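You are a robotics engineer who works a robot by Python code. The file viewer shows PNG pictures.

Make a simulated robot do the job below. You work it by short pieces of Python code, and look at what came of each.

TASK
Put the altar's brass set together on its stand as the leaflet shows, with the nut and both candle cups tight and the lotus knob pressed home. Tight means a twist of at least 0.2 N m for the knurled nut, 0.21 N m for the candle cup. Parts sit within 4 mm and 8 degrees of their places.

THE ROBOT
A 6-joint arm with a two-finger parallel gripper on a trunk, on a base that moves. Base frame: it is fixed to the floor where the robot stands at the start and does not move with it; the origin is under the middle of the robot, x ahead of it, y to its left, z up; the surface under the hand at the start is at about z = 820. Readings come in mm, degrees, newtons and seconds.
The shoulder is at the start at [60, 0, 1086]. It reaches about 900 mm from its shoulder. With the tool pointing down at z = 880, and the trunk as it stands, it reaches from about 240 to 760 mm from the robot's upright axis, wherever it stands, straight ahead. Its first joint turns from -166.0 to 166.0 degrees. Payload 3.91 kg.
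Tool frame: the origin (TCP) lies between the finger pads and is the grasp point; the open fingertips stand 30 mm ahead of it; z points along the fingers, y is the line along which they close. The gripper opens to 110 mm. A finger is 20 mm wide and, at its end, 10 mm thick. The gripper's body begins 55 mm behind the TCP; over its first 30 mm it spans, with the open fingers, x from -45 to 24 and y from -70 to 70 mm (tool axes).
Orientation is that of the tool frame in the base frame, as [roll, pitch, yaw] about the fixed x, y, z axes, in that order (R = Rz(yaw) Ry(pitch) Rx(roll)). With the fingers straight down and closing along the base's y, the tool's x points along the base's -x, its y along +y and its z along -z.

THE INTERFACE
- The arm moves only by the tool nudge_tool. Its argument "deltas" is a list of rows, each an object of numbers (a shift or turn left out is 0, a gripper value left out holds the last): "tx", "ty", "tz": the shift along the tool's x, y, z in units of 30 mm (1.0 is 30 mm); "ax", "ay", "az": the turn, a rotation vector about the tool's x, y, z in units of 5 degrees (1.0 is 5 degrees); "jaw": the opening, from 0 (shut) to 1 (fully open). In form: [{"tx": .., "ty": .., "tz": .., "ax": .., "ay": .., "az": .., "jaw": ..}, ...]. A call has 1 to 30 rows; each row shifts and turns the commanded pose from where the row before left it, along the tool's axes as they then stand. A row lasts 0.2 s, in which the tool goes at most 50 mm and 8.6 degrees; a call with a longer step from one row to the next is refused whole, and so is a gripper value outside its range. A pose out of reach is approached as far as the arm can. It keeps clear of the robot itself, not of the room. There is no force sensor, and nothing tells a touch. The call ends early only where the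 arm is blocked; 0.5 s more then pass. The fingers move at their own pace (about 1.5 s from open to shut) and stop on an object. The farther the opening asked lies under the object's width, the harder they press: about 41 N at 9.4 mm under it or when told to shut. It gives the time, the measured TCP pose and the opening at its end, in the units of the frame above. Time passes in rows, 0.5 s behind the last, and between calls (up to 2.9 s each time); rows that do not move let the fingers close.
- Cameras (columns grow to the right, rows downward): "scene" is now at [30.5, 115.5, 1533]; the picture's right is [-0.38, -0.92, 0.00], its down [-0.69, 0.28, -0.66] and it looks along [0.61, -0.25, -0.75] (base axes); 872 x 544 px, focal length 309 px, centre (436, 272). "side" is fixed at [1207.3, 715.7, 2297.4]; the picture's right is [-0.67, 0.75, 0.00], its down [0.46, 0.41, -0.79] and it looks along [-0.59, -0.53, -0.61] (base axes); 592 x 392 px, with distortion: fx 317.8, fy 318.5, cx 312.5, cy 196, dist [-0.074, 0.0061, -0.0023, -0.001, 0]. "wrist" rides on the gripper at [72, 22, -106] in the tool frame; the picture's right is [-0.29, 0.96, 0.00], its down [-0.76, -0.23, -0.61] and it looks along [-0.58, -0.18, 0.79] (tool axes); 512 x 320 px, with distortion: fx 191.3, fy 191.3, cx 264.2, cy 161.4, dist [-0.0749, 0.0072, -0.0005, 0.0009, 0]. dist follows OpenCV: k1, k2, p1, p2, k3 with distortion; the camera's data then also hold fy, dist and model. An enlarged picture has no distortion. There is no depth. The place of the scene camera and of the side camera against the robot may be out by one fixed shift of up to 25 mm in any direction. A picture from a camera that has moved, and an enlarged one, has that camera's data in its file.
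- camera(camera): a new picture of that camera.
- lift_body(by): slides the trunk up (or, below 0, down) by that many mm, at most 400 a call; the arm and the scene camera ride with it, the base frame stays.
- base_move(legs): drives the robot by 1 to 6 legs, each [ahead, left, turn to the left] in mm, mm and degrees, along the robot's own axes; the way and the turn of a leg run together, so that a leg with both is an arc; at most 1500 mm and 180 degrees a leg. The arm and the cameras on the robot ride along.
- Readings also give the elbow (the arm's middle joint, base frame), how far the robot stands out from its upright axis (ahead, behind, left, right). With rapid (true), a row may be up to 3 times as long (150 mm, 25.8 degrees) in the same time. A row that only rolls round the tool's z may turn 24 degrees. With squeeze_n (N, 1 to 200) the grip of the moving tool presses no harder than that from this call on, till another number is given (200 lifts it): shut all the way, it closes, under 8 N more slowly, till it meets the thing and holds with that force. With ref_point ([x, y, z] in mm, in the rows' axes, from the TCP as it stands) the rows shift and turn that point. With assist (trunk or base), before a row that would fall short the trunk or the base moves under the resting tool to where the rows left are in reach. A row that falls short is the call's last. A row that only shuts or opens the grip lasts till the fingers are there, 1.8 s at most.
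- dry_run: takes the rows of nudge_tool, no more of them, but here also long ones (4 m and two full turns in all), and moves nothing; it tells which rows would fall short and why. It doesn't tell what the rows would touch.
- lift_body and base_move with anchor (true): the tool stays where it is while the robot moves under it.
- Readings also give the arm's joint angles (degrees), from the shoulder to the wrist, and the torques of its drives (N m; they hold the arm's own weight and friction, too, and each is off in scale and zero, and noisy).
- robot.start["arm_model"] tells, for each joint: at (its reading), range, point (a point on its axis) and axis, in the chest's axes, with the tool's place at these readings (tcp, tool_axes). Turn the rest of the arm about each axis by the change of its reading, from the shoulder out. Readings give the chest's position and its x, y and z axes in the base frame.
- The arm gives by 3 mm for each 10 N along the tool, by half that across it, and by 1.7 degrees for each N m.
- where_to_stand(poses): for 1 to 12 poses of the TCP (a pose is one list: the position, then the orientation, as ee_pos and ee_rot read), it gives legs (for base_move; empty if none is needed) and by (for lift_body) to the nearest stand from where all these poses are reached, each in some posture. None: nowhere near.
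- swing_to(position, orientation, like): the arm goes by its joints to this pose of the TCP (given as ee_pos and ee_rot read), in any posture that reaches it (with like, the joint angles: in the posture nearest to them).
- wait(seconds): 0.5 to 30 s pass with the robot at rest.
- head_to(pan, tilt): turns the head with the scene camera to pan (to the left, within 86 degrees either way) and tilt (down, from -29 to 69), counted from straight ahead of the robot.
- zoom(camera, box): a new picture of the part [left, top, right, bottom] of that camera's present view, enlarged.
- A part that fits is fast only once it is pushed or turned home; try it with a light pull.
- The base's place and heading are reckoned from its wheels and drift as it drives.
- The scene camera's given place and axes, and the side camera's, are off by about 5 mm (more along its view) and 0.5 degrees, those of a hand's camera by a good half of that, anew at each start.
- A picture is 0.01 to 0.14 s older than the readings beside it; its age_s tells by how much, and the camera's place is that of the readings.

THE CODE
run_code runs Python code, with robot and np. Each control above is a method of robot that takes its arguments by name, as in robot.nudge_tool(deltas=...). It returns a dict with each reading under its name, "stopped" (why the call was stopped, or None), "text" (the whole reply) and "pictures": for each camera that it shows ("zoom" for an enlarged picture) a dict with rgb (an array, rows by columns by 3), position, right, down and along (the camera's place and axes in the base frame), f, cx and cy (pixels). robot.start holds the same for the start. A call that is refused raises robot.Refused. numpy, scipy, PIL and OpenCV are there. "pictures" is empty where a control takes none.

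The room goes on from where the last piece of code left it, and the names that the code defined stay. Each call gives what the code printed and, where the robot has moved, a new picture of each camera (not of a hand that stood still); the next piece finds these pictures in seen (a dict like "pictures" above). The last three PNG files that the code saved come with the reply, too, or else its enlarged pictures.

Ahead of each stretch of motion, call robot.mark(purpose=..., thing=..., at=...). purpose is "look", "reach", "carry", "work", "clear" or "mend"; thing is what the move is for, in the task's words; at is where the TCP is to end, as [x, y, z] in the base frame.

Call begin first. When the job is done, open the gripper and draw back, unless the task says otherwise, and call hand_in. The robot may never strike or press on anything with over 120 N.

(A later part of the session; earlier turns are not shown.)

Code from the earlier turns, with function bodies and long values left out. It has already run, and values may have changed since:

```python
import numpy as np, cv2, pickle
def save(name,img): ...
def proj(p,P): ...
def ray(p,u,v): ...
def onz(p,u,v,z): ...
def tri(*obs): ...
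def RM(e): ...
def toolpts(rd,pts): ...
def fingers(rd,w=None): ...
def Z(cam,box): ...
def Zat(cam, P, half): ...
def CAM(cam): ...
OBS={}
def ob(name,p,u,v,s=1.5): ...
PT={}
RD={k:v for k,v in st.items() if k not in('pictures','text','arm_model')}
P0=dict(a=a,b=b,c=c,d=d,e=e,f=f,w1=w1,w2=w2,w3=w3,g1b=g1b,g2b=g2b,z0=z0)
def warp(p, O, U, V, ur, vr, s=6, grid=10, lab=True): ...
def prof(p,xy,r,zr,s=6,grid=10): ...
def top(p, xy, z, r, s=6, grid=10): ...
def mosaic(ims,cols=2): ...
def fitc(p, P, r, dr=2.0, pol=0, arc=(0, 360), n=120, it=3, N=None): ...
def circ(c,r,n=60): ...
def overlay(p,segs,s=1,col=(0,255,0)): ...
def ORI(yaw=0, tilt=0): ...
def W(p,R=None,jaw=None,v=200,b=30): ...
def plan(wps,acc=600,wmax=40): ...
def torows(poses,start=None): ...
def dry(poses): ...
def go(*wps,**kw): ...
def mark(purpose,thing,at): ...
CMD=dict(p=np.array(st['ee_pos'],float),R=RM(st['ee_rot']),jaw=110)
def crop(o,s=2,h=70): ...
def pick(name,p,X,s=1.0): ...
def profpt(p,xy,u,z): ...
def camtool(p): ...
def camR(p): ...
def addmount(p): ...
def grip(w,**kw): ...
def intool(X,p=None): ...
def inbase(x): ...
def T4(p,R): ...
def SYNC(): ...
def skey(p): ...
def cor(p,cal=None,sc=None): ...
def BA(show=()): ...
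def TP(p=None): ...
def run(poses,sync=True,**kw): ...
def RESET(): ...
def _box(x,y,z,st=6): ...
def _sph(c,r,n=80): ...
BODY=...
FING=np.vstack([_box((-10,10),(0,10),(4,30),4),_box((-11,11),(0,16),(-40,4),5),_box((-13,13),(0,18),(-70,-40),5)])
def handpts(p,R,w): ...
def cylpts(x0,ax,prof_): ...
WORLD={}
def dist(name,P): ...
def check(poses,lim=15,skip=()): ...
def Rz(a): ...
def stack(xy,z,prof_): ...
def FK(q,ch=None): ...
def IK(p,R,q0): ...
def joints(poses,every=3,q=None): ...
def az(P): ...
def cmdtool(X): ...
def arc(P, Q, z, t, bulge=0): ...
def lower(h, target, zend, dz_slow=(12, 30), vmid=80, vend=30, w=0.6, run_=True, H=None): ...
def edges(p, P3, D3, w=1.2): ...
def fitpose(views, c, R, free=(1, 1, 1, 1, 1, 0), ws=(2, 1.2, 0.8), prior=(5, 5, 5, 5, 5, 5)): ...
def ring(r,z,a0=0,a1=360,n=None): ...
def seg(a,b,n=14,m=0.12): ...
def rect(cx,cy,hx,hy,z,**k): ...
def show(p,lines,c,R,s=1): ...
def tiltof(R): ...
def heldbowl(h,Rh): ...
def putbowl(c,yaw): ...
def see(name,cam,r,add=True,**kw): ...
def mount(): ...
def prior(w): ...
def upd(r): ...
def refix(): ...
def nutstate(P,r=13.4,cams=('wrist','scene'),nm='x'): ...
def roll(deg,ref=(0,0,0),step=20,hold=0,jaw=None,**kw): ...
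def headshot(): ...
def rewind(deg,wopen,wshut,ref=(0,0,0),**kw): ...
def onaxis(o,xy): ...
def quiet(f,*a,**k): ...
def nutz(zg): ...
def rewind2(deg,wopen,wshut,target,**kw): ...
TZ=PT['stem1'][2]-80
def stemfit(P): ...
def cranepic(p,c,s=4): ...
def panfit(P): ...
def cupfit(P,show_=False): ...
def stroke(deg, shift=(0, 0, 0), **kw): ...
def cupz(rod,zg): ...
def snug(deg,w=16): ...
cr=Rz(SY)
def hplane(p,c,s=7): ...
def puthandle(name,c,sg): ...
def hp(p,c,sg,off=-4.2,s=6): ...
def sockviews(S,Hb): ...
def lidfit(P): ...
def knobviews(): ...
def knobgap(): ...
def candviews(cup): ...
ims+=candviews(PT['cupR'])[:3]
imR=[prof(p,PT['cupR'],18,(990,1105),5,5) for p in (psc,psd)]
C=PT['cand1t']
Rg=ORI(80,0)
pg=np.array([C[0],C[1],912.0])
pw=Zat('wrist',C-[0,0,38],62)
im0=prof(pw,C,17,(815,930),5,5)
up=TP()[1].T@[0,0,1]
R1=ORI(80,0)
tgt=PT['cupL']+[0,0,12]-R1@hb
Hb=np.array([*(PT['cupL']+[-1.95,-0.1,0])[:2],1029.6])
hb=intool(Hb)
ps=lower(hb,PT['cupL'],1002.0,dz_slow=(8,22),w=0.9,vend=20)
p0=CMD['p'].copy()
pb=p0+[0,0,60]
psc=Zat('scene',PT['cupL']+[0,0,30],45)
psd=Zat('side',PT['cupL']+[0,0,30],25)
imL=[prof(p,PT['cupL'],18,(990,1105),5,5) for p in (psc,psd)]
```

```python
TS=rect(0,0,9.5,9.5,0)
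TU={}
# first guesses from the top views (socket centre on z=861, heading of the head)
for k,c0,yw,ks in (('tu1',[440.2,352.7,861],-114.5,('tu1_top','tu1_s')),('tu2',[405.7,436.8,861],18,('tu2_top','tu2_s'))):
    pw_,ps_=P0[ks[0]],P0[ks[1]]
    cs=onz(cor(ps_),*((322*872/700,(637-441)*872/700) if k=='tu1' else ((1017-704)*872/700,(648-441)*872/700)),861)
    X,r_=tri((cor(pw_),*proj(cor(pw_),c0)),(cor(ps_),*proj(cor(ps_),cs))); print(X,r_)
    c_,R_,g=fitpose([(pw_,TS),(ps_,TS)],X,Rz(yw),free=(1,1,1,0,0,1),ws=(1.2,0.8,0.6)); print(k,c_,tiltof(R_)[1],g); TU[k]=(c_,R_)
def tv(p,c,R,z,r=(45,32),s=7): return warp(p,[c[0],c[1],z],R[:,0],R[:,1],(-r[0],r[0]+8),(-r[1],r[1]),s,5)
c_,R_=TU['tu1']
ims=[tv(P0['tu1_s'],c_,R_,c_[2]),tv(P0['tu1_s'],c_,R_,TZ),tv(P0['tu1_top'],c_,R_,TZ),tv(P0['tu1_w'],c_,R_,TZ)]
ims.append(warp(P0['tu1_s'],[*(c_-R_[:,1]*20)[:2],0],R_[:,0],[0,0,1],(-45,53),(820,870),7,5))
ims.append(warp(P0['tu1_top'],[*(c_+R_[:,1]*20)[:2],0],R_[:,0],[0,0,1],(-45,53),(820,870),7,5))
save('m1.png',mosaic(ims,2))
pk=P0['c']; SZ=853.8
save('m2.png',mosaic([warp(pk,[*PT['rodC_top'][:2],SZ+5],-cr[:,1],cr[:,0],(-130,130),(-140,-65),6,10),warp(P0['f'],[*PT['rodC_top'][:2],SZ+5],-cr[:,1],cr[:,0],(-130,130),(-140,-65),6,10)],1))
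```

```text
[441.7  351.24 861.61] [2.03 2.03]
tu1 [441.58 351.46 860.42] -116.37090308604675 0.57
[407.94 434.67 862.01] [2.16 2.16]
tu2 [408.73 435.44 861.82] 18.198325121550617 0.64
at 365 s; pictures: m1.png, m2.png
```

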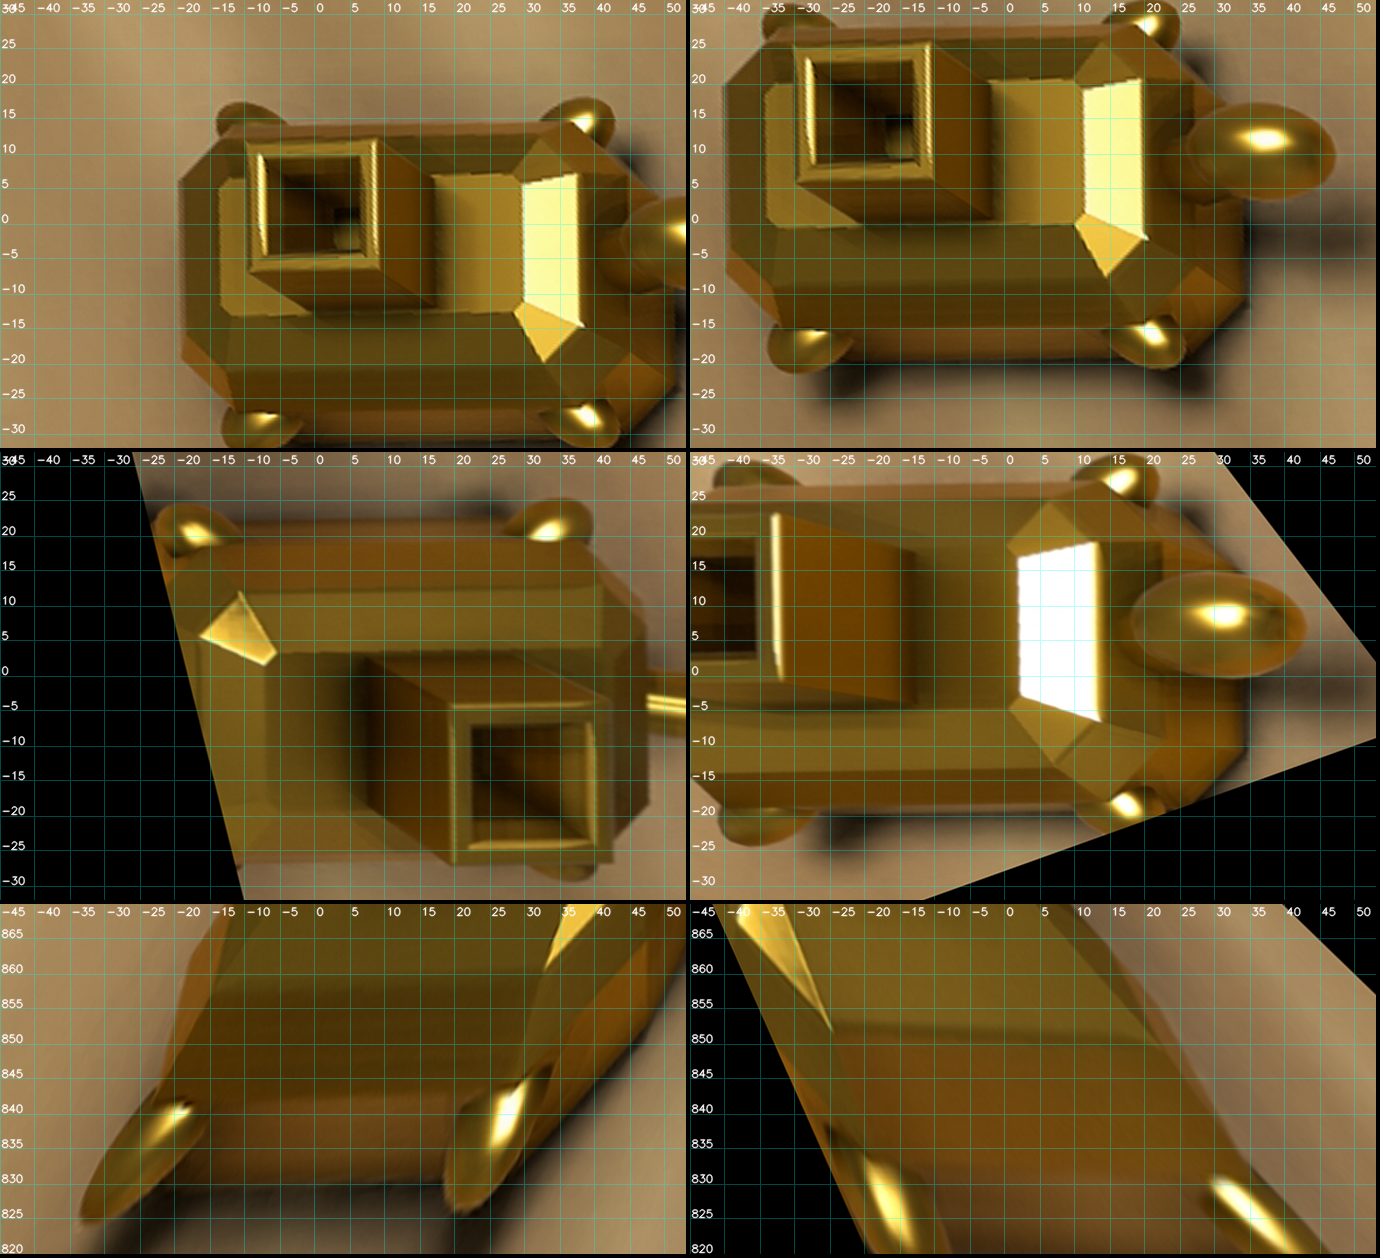

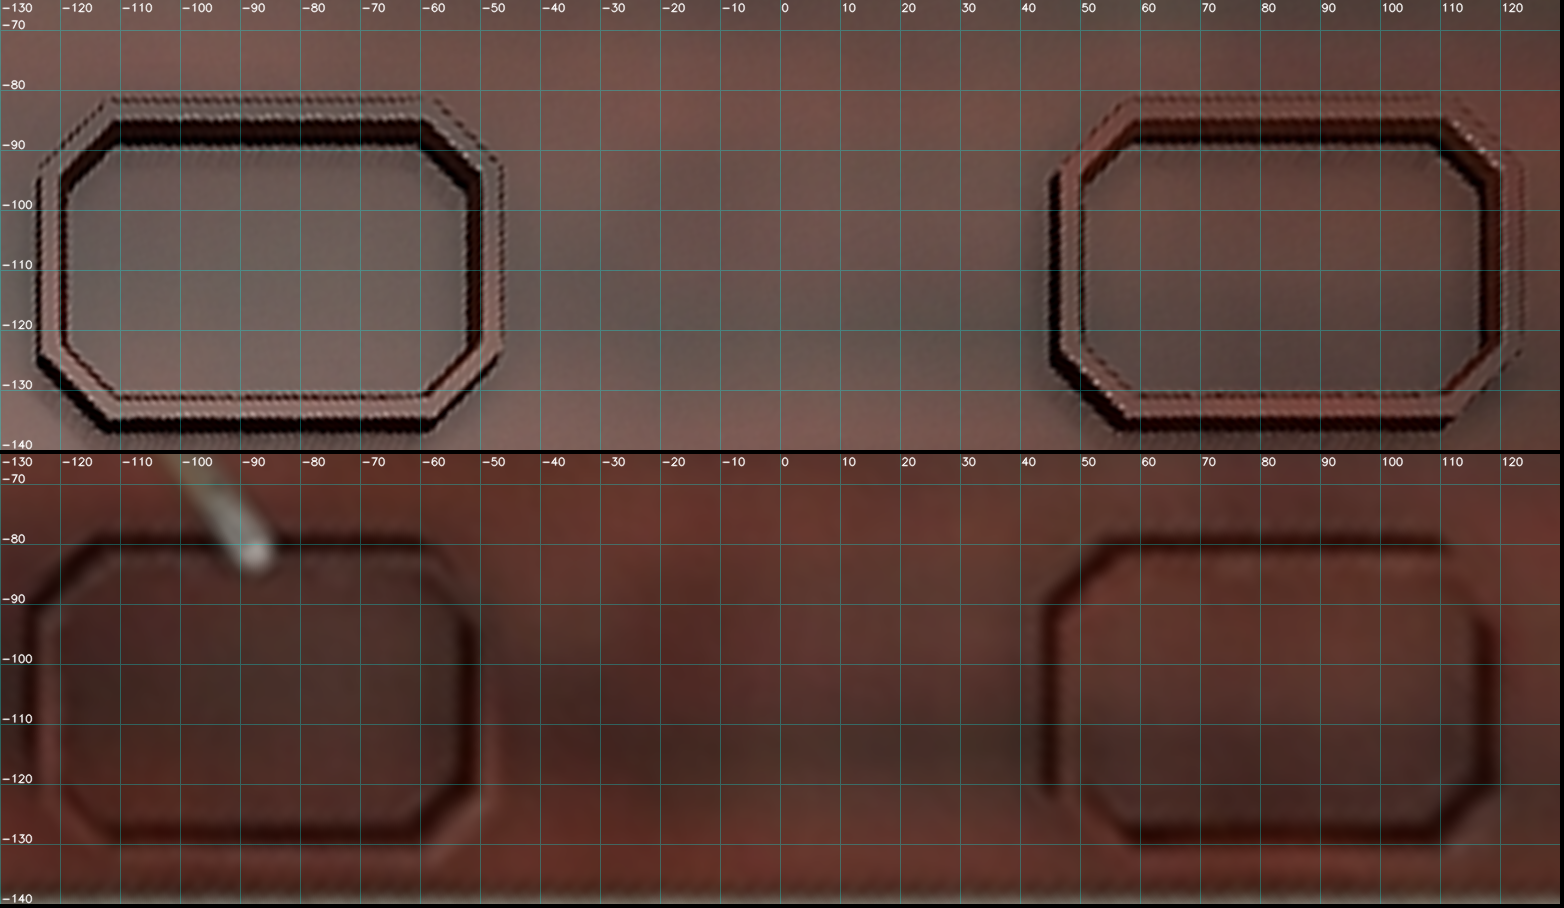

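```python
import inspect
p1=Zat('scene',np.array([425,395,845.]),110)
p2=Zat('scene',np.array([403,-61,856.]),150)
p3=CAM('scene')
import PIL.Image
save('m1.png',p1['rgb']); save('m2.png',p2['rgb']); save('m3.png',p3['rgb'])
print(p1['rgb'].shape)
print([k for k in P0.keys()])
```

```text
(544, 872, 3)
['a', 'b', 'c', 'd', 'e', 'f', 'w1', 'w2', 'w3', 'g1b', 'g2b', 'z0', 'foot_z', 'pan1_z', 'cf1_z', 'lid_z', 'stem1_z', 'cup1_z', 'nut_z', 'rodL_topscene', 'rodL_topside', 'rodC_topscene', 'rodC_topside', 'rodR_topscene', 'rodR_topside', 'cr_sc', 'cr_si', 'bowl_sc', 'bowl_si', 'knob_w', 'cand_w', 'bowl_w', 'hs', 'hd', 'h1_w', 'h2_w', 'c_w', 'cr_w', 'cr_sc2', 'left_w1', 'left_w2', 'left_w3', 'left_w4', 'tu1_w', 'tu1_w2', 'tu2_w2', 'hs2', 'tu1_top', 'tu2_top', 'h2_top', 'cs', 'cd', 'tu1_s', 'tu2_s']
at 365 s; pictures: m1.png, m2.png, m3.png
```

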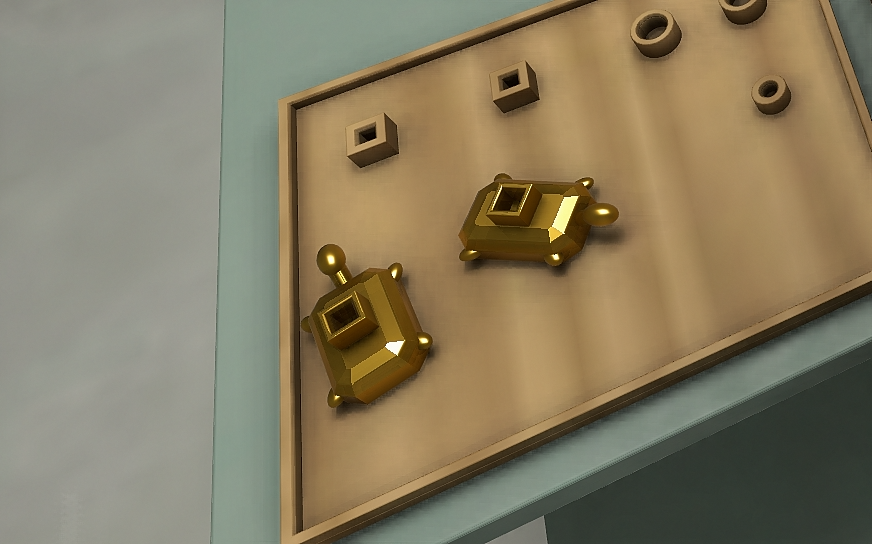

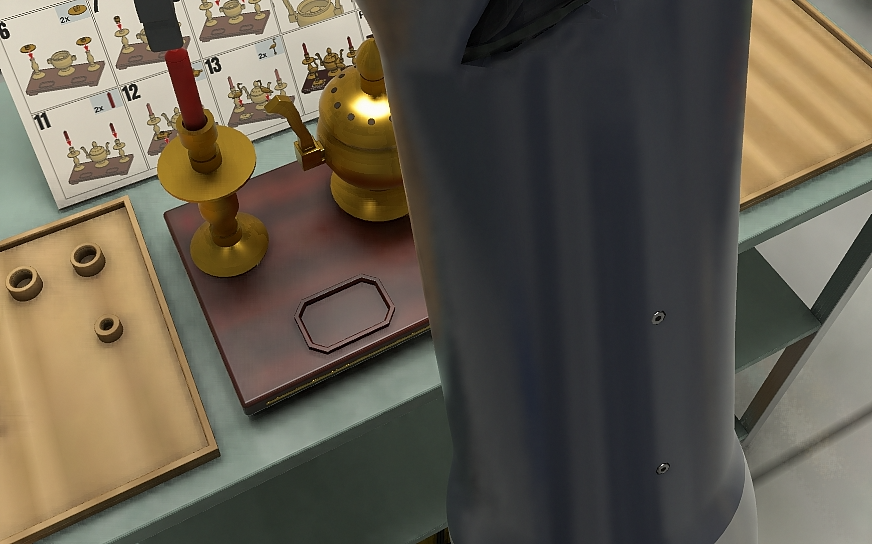

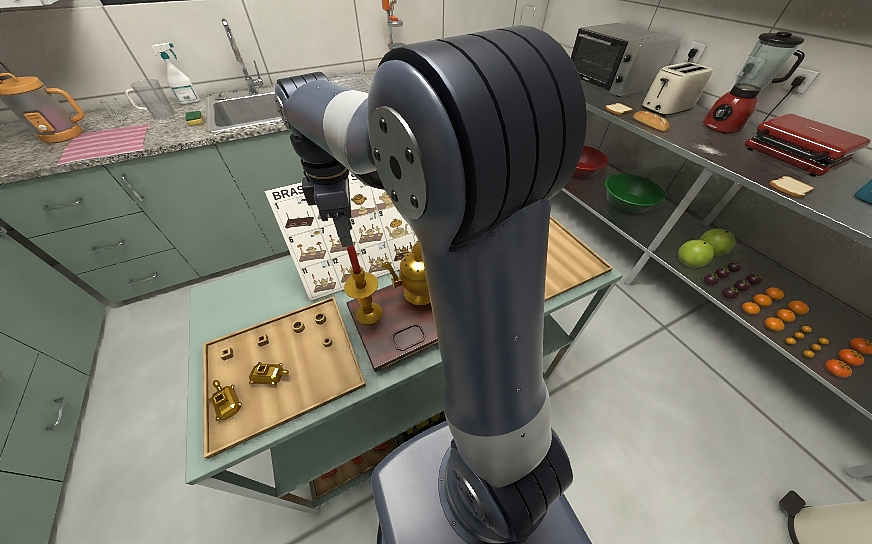

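```python
ims=[P0[k]['rgb'] for k in ['a','b','c','d','e','f']]
print([i.shape for i in ims])
save('m1.png',mosaic([cv2.resize(i,(654,408)) for i in ims],2))
ims=[P0[k]['rgb'] for k in ['tu1_w','tu1_w2','tu2_w2','tu1_top','tu2_top','tu1_s']]
save('m2.png',mosaic([cv2.resize(i,(654,408)) for i in ims],2))
```

```text
[(544, 872, 3), (544, 872, 3), (544, 872, 3), (393, 592, 3), (320, 512, 3), (393, 592, 3)]
at 365 s; pictures: m1.png, m2.png
```

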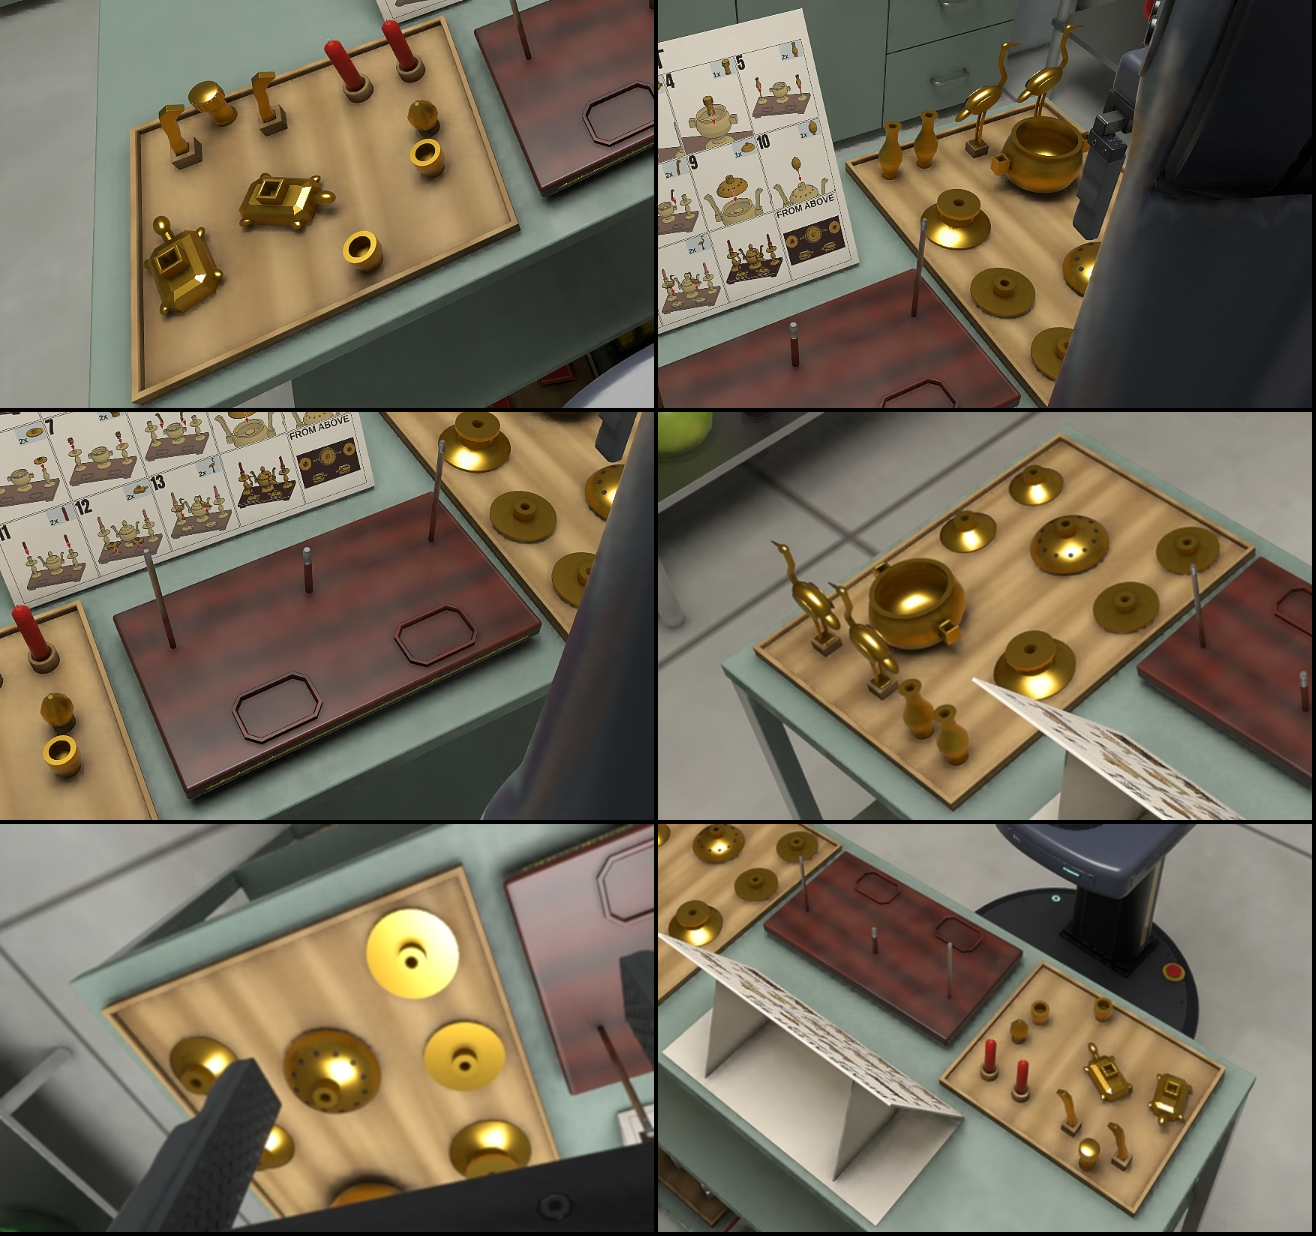

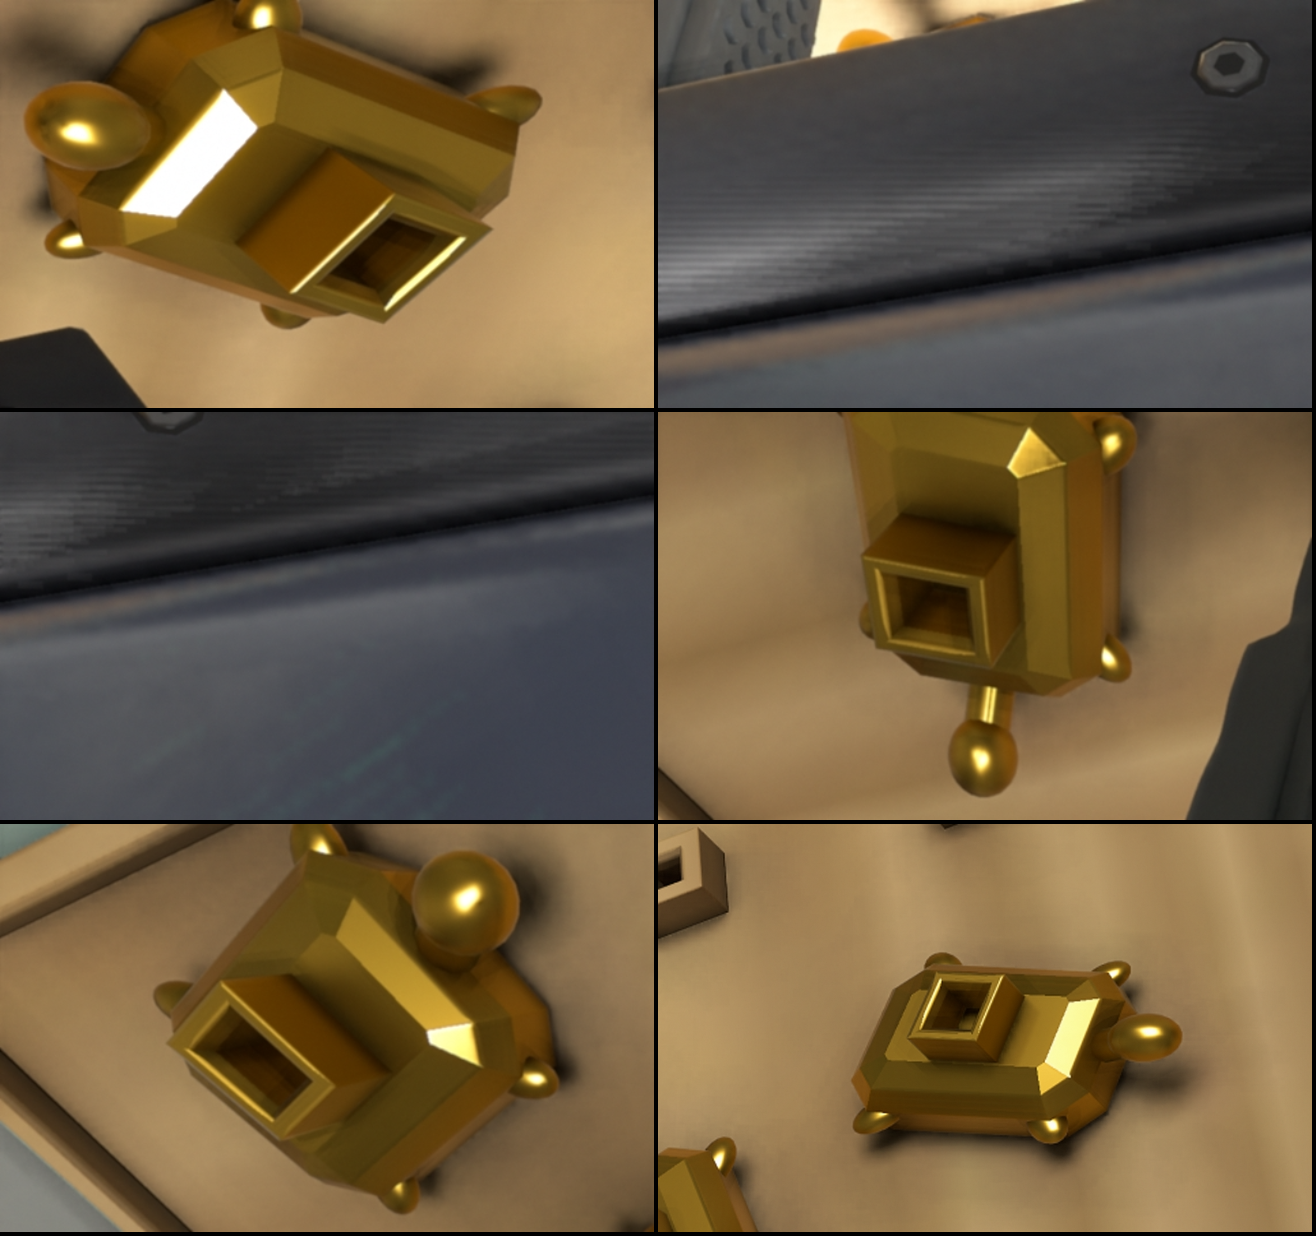

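```python
r_=rect(0,0,9.5,9.5,0); print(type(r_),len(r_),np.array(r_[0]).shape)
def octa(hx,hy,c,z,cx=0):
    P=[(hx,hy-c),(hx-c,hy),(-hx+c,hy),(-hx,hy-c),(-hx,-hy+c),(-hx+c,-hy),(hx-c,-hy),(hx,-hy+c)]
    return np.array([[x+cx,y,z] for x,y in P])
def poly(P): return [(P[i],P[(i+1)%len(P)]) for i in range(len(P))]
def sq(h,z): return np.array([[h,h,z],[-h,h,z],[-h,-h,z],[h,-h,z]],float)
def drawm(p,segs,c,R,col=(0,255,0),im=None):
    im=p['rgb'].copy() if im is None else im
    for a,b in segs:
        A=proj(p,c+R@a);B=proj(p,c+R@b)
        A=np.ravel(A)[:2];B=np.ravel(B)[:2]
        cv2.line(im,tuple(np.round(A*16).astype(int)),tuple(np.round(B*16).astype(int)),col,1,cv2.LINE_AA,4)
    return im
TM=poly(sq(9.5,0))+poly(sq(6.75,0))+poly(sq(9.5,-13))+poly(octa(33,21,9,-33))+poly(octa(33,21,9,-21))
print(P0['tu1_w'].keys())
ims=[]
for k,t in [('tu1_w','tu1'),('tu1_top','tu1'),('tu1_s','tu1'),('tu2_top','tu2'),('tu2_s','tu2')]:
    p=P0[k]
    pc=cor(p) if not p.get('corrected',False) else p
    print(k,np.round(p['position'],1),np.round(pc['position'],1))
    ims.append(cv2.resize(drawm(pc,TM,*TU[t]),(654,408)))
save('m1.png',mosaic(ims,2))
```

```text
<class 'list'> 4 (14, 3)
dict_keys(['position', 'right', 'down', 'along', 'f', 'cx', 'cy', 'age_s', 'rgb', 'cam', 'rd', '_R'])
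tu1_w [349.2 221.5 979.1] [345.2 225.7 982.8]
tu1_top [ 553.2  420.9 1005.2] [ 557.2  423.8 1008.4]
tu1_s [  31.   116.7 1532.9] [  25.   110.3 1513.6]
tu2_top [ 553.2  420.9 1005.2] [ 557.2  423.8 1008.4]
tu2_s [  31.   116.7 1532.9] [  25.   110.3 1513.6]
at 365 s; pictures: m1.png
```

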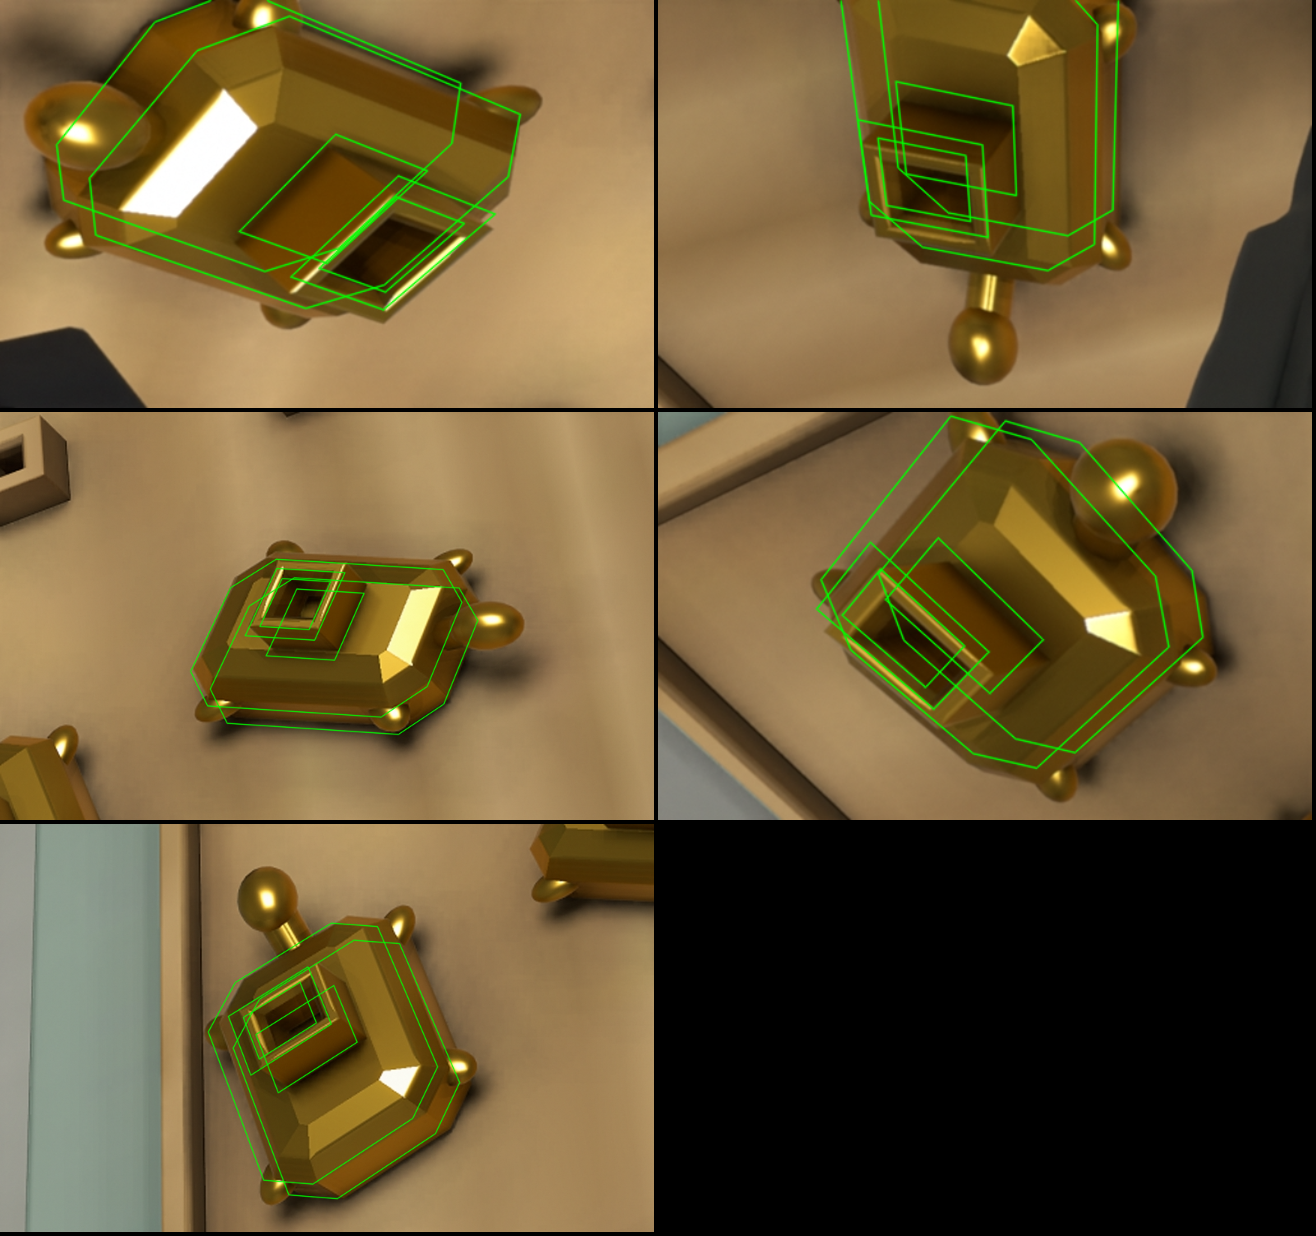

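```python
from scipy.optimize import least_squares
def sc_(k,pts):
    h,w=P0[k]['rgb'].shape[:2]
    return np.array([[(x+0.5)*w/654-0.5,(y+0.5)*h/408-0.5] for x,y in pts])
OB={'tu1':{'tu1_w':[(391,193),(491,228),(384,322),(287,291)],'tu1_top':[(205,145),(328,163),(331,253),(217,234)],'tu1_s':[(278,150),(347,151),(324,215),(251,213)]},
    'tu2':{'tu2_top':[(224,152),(334,259),(283,315),(167,219)]}}
def fitsq(t,obs,c0,h0,hs=9.5,free_h=True):
    pcs={k:cor(P0[k]) for k in obs}
    def pr(pc,X): return np.array([np.ravel(proj(pc,x))[:2] for x in X])
    def res(x):
        X=x[:3]+(Rz(x[3])@sq(x[4],0).T).T
        out=[]
        for k,pts in obs.items():
            q=sc_(k,pts); m=pr(pcs[k],X)
            d=np.linalg.norm(q[:,None]-m[None],axis=2); j=d.argmin(1)
            s=np.linalg.norm(pcs[k]['position']-x[:3])/pcs[k]['f']
            out+=list(((q-m[j])*s).ravel())
        out.append((x[4]-hs)*(0.2 if free_h else 20))
        return np.array(out)
    r=least_squares(res,np.r_[c0,h0,hs]); return r.x,r.fun
x,f=fitsq('tu1',OB['tu1'],np.array([441.6,351.5,865]),-115); print(x,np.round(f,2))
```

```text
[ 442.14  349.18  863.21 -114.36    9.25] [ 0.24 -0.1   0.34  0.21  0.31  0.08 -0.17 -0.34  0.53  0.41  0.81 -0.12
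 -0.41 -0.16 -0.42 -0.28 -0.5   0.49 -0.04  0.21  1.25 -0.36 -0.09 -0.38
 -0.05]
at 365 s; pictures: none, as the robot has not moved
```

```python
TU['tu1']=(x[:3].copy(),Rz(x[3]))
pc=cor(P0['tu2_top']); q=sc_('tu2_top',OB['tu2']['tu2_top'])
X=np.array([np.ravel(onz(pc,u,863.2)) for u in q]); print(X, X.mean(0), [np.linalg.norm(X[i]-X[(i+1)%4]) for i in range(4)], [np.degrees(np.arctan2(*(X[(i+1)%4]-X[i])[[1,0]]))%90 for i in range(4)])
TU['tu2']=(X.mean(0),Rz(np.mean([np.degrees(np.arctan2(*(X[(i+1)%4]-X[i])[[1,0]]))%90 for i in range(4)])))
TM=poly(sq(9.25,0))+poly(sq(9.25,-13))+poly(octa(33,21,9,-35))+poly(octa(33,21,9,-21))
ims=[]
for k,t in [('tu1_w','tu1'),('tu1_top','tu1'),('tu1_s','tu1'),('tu2_top','tu2'),('tu2_s','tu2')]:
    ims.append(cv2.resize(drawm(cor(P0[k]),TM,*TU[t]),(654,408)))
save('m1.png',mosaic(ims,2))
```

```text
Traceback (most recent call last):
  File "code109", line 3, in <module>
    X=np.array([np.ravel(onz(pc,u,863.2)) for u in q]); print(X, X.mean(0), [np.linalg.norm(X[i]-X[(i+1)%4]) for i in range(4)], [np.degrees(np.arctan2(*(X[(i+1)%4]-X[i])[[1,0]]))%90 for i in range(4)])
                         ~~~^^^^^^^^^^^^
TypeError: onz() missing 1 required positional argument: 'z'
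at 365 s; pictures: none, as the robot has not moved
```

```python
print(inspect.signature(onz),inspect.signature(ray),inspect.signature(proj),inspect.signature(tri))
X=np.array([np.ravel(onz(pc,u[0],u[1],863.2)) for u in q]); 
ang=[np.degrees(np.arctan2(*(X[(i+1)%4]-X[i])[[1,0]]))%90 for i in range(4)]
print(X, X.mean(0), [np.linalg.norm(X[i]-X[(i+1)%4]) for i in range(4)], ang)
TU['tu2']=(X.mean(0),Rz(np.mean(ang)))
TM=poly(sq(9.25,0))+poly(sq(9.25,-13))+poly(octa(33,21,9,-35))+poly(octa(33,21,9,-21))
ims=[]
for k,t in [('tu1_w','tu1'),('tu1_top','tu1'),('tu1_s','tu1'),('tu2_top','tu2'),('tu2_s','tu2')]:
    ims.append(cv2.resize(drawm(cor(P0[k]),TM,*TU[t]),(654,408)))
save('m1.png',mosaic(ims,2))
```

```text
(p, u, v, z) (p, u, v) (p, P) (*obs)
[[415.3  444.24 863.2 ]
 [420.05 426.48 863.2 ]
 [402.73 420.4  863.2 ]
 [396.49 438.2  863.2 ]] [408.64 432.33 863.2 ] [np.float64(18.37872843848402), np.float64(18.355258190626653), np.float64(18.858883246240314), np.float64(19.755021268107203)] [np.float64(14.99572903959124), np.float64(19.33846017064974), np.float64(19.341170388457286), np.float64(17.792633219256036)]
at 365 s; pictures: m1.png
```

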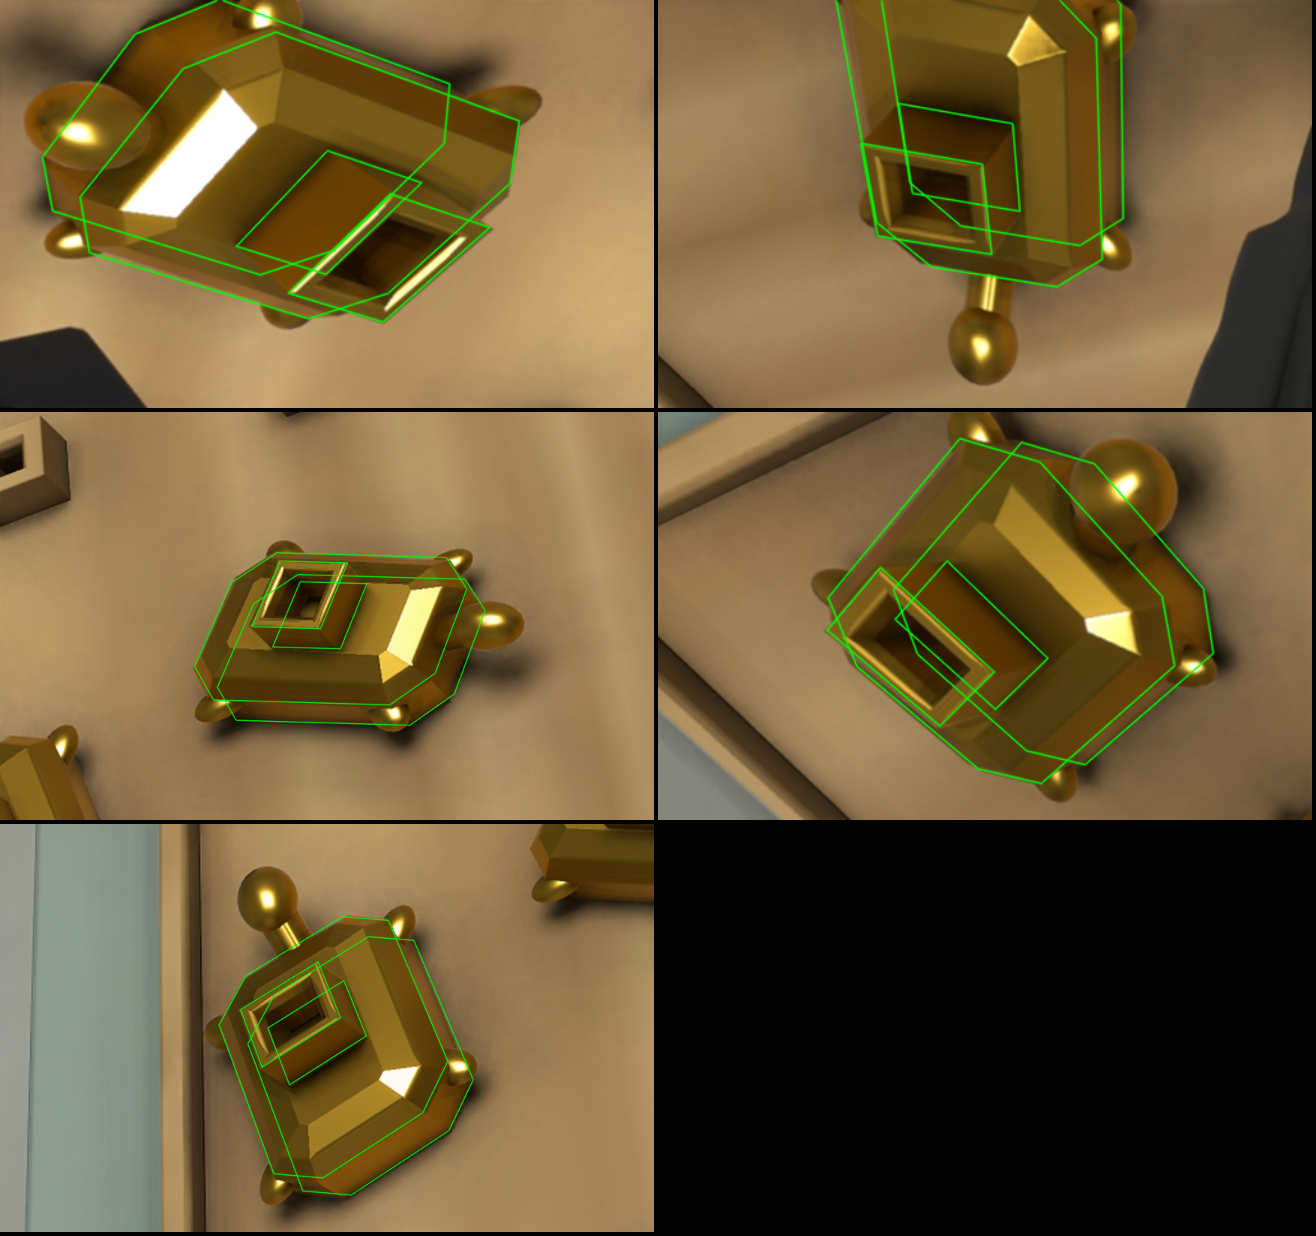

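```python
def hd(R): return np.degrees(np.arctan2(R[1,0],R[0,0]))
def turtle_pts(c,R):
    L=[]
    for z in (-35,-28,-21):
        O=octa(33,21,9,z)
        for a,b in poly(O): L+=list(np.linspace(a,b,5))
    for z in (0,-6,-13):
        for a,b in poly(sq(9.25,z)): L+=list(np.linspace(a,b,3))
    for u in (40,46,52,58): 
        for v in (-6,6):
            for z in (-20,-6): L.append([u,v,z])
    for u in (-30,30):
        for v in (-26,26): L.append([u,v,-26])
    return c+np.array(L)@R.T
print(type(WORLD['tu1']),np.array(WORLD['tu1']).shape)
WORLD['tu1']=turtle_pts(*TU['tu1']); WORLD['tu2']=turtle_pts(*TU['tu2'])
c,R=TU['tu1']; y1=hd(R)+90; print(y1)
G=c+[0,0,19]
wps=[W([485,175,1150],ORI(55,0),40,v=220,b=50),W([G[0],G[1],975],ORI(y1,0),40,v=220,b=45),W(G+[0,0,22],ORI(y1,0),40,v=130,b=5),W(G,ORI(y1,0),40,v=50)]
ps=plan(wps); print(len(ps)); check(ps); joints(ps); dry(ps)
print(CMD)
```

```text
<class 'list'> (1, 6)
-24.35844240673819
19
Traceback (most recent call last):
  File "code111", line 20, in <module>
    ps=plan(wps); print(len(ps)); check(ps); joints(ps); dry(ps)
                                  ~~~~~^^^^
ValueError: not enough values to unpack (expected 4, got 3)
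at 365 s; pictures: none, as the robot has not moved
```

```python
for k in ['crane1','crane2','bowl','hL','stand','leaflet','panL','candL']: print(k,WORLD[k] if len(str(WORLD[k]))<600 else (type(WORLD[k]),np.array(WORLD[k],dtype=object).shape))
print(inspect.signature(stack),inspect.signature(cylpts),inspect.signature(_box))
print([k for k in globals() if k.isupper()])
```

```text
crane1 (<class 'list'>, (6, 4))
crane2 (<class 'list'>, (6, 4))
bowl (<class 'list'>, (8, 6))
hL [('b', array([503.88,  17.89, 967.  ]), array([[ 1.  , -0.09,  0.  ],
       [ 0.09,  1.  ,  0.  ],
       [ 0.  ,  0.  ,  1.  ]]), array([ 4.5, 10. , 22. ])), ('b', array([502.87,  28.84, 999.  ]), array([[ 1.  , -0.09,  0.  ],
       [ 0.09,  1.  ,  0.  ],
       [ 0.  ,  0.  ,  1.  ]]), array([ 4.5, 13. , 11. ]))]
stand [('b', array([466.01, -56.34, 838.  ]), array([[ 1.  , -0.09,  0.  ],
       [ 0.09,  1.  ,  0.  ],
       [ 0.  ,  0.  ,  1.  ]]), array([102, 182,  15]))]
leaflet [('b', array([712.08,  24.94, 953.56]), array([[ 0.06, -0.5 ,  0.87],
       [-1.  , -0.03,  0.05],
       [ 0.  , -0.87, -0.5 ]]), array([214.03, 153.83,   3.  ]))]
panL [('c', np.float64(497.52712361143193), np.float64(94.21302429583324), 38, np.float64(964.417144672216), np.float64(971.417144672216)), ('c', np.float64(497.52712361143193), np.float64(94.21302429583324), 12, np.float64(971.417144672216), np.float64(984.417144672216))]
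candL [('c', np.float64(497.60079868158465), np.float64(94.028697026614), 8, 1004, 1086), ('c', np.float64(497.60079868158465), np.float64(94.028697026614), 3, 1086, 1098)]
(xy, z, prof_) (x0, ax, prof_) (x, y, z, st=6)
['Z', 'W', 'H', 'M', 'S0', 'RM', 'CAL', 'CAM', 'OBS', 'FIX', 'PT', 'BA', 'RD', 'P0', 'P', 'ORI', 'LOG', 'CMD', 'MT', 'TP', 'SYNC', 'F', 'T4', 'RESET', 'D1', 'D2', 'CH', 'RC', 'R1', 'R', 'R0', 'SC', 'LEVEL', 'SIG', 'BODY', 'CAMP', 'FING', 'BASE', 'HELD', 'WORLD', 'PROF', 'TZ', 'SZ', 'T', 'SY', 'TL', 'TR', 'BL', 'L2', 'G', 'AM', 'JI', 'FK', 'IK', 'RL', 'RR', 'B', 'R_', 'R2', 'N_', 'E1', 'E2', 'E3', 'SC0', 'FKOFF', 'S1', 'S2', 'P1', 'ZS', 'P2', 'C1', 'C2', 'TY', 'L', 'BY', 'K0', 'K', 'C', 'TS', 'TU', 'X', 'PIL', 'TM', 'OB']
at 365 s; pictures: none, as the robot has not moved
```

```python
def turtle_w(c,R):
    return [('b',c+R@np.array([0,0,-24.]),R,np.array([33,21,11.])),('b',c+R@np.array([0,0,-6.5]),R,np.array([9.25,9.25,6.5])),('b',c+R@np.array([47,0,-14.]),R,np.array([14,7,8.]))]
WORLD['tu1']=turtle_w(*TU['tu1']); WORLD['tu2']=turtle_w(*TU['tu2'])
print(check(ps)); joints(ps); print(dry(ps))
print(CMD); print(WORLD['crane1']); print(np.array(FING).shape if not callable(FING) else FING, np.array(BODY).shape)
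```

```text
clearance (of 19 rows): {('finger', 'tu1'): (2.0, 18)}
{('finger', 'tu1'): (2.0, 18)}
0 [-14.  24.  74.   0.  82. -63.] 
3 [-23.  26.  73.   0.  81. -30.] 
6 [-29.  30.  75.   0.  75.  -0.] 
9 [-35.  36.  76.   0.  68.  29.] 
12 [-41.  43.  74.   0.  63.  58.] 
15 [-42.  51.  75.   0.  54.  67.] 
18 [-42.  54.  75.   0.  51.  67.] 
min [-42.  24.  73.   0.  51. -63.] max [-14.  54.  76.   0.  82.  67.] step [ 3.  3.  1.  0.  3. 11.]
19 rows; every row is in reach
{'stopped': None, 'text': 'every row is in reach', 'every row is in reach': '', 'pictures': {}}
{'p': array([ 499.33,   94.67, 1145.54]), 'R': array([[-0.17, -0.98,  0.  ],
       [-0.98,  0.17, -0.  ],
       [ 0.  , -0.  , -1.  ]]), 'jaw': np.float64(36.0)}
[('b', array([ 784.44, -425.23,  914.  ]), array([[ 1.  , -0.09,  0.  ],
       [ 0.09,  1.  ,  0.  ],
       [ 0.  ,  0.  ,  1.  ]]), array([14., 31., 18.])), ('b', array([ 781.59, -393.35,  900.  ]), array([[ 1.  , -0.09,  0.  ],
       [ 0.09,  1.  ,  0.  ],
       [ 0.  ,  0.  ,  1.  ]]), array([ 6., 11.,  9.])), ('b', array([ 786.57, -449.13,  955.  ]), array([[ 1.  , -0.09,  0.  ],
       [ 0.09,  1.  ,  0.  ],
       [ 0.  ,  0.  ,  1.  ]]), array([ 5., 11., 36.])), ('b', array([ 787.19, -456.1 ,  985.  ]), array([[ 1.  , -0.09,  0.  ],
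       [ 0.09,  1.  ,  0.  ],
       [ 0.  ,  0.  ,  1.  ]]), array([ 6., 17.,  7.])), ('b', array([ 784.62, -427.22,  870.  ]), array([[ 1.  , -0.09,  0.  ],
       [ 0.09,  1.  ,  0.  ],
       [ 0.  ,  0.  ,  1.  ]]), array([ 8.,  4., 30.])), ('b', array([ 784.62, -427.22,  836.  ]), array([[ 1.  , -0.09,  0.  ],
       [ 0.09,  1.  ,  0.  ],
       [ 0.  ,  0.  ,  1.  ]]), array([12., 12.,  8.]))]
(518, 3) (2172, 3)
at 365 s; pictures: scene, wrist, side
```

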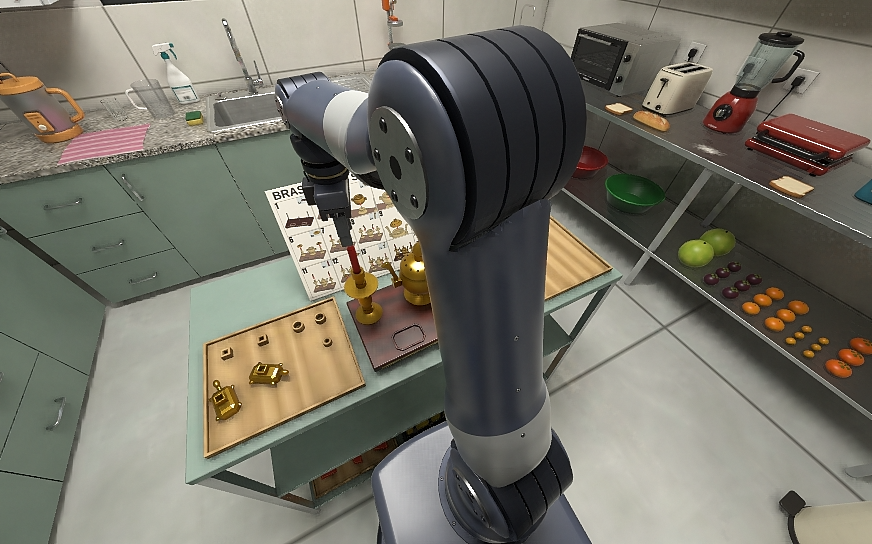

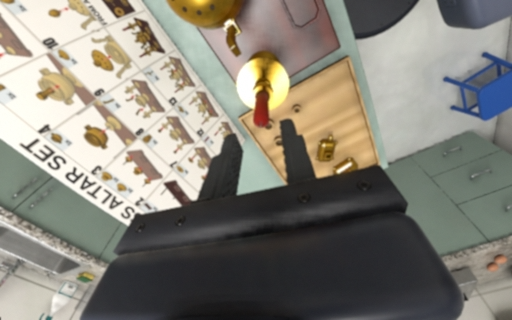

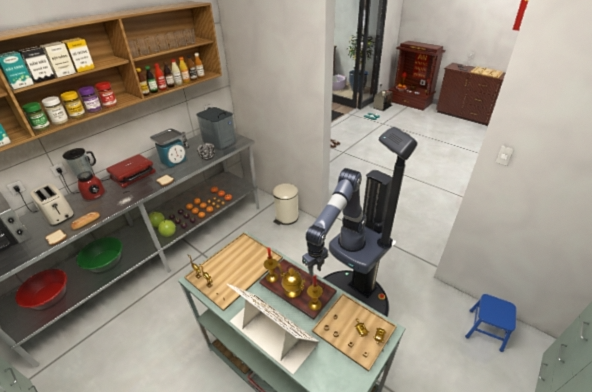

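```python
a=Z('wrist',[120,0,260,130]); 
b=Z('wrist',[100,0,200,62])
save('m1.png',np.ascontiguousarray(np.rot90(a['rgb'],1))); save('m2.png',np.ascontiguousarray(np.rot90(b['rgb'],1)))
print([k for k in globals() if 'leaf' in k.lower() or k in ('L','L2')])
```

```text
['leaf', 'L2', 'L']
at 365 s; pictures: m1.png, m2.png
```

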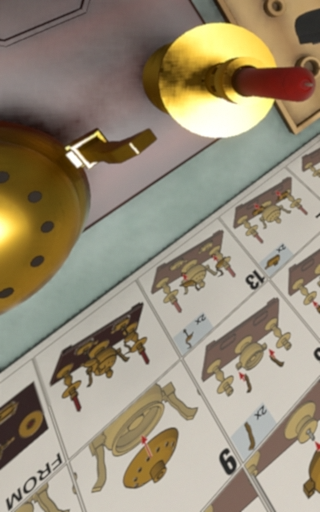

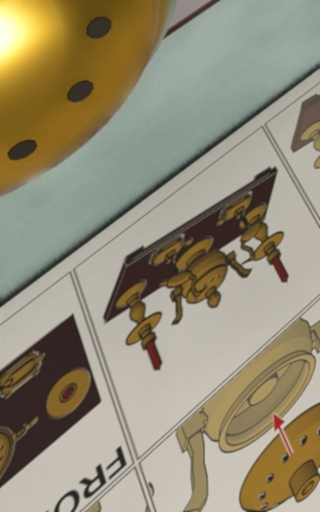

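```python
mark('reach','turtle',G)
run(ps)
print(RD['ee_pos'],RD['ee_rot'],RD['width'],RD['joint torques'])
w1=Zat('wrist',c+[0,0,-18],62)
save('m1.png',cv2.resize(drawm(cor(w1),TM,c,R),None,fx=1.7,fy=1.7))
s1=Zat('scene',np.array([645,-120,880.]),75)
save('m2.png',s1['rgb'])
```

```text
t 369.1 pos [440.74 349.79 881.64] err [-1.4   0.61 -0.58] [-0.15 -0.15  0.1 ] w 40.2 q [-42.6, 53.9, 0.0, 75.8, -0.2, 50.3, 67.0] tq [0.29, -19.56, -0.13, -5.33, -0.04, 0.05, -0.01] 
[441.0, 349.0, 881.6] [-179.9, 0.2, 155.7] 40.2 [0.29, -19.56, -0.13, -5.33, -0.04, 0.05, -0.01]
at 369 s; pictures: scene, wrist, side, m1.png, m2.png
```

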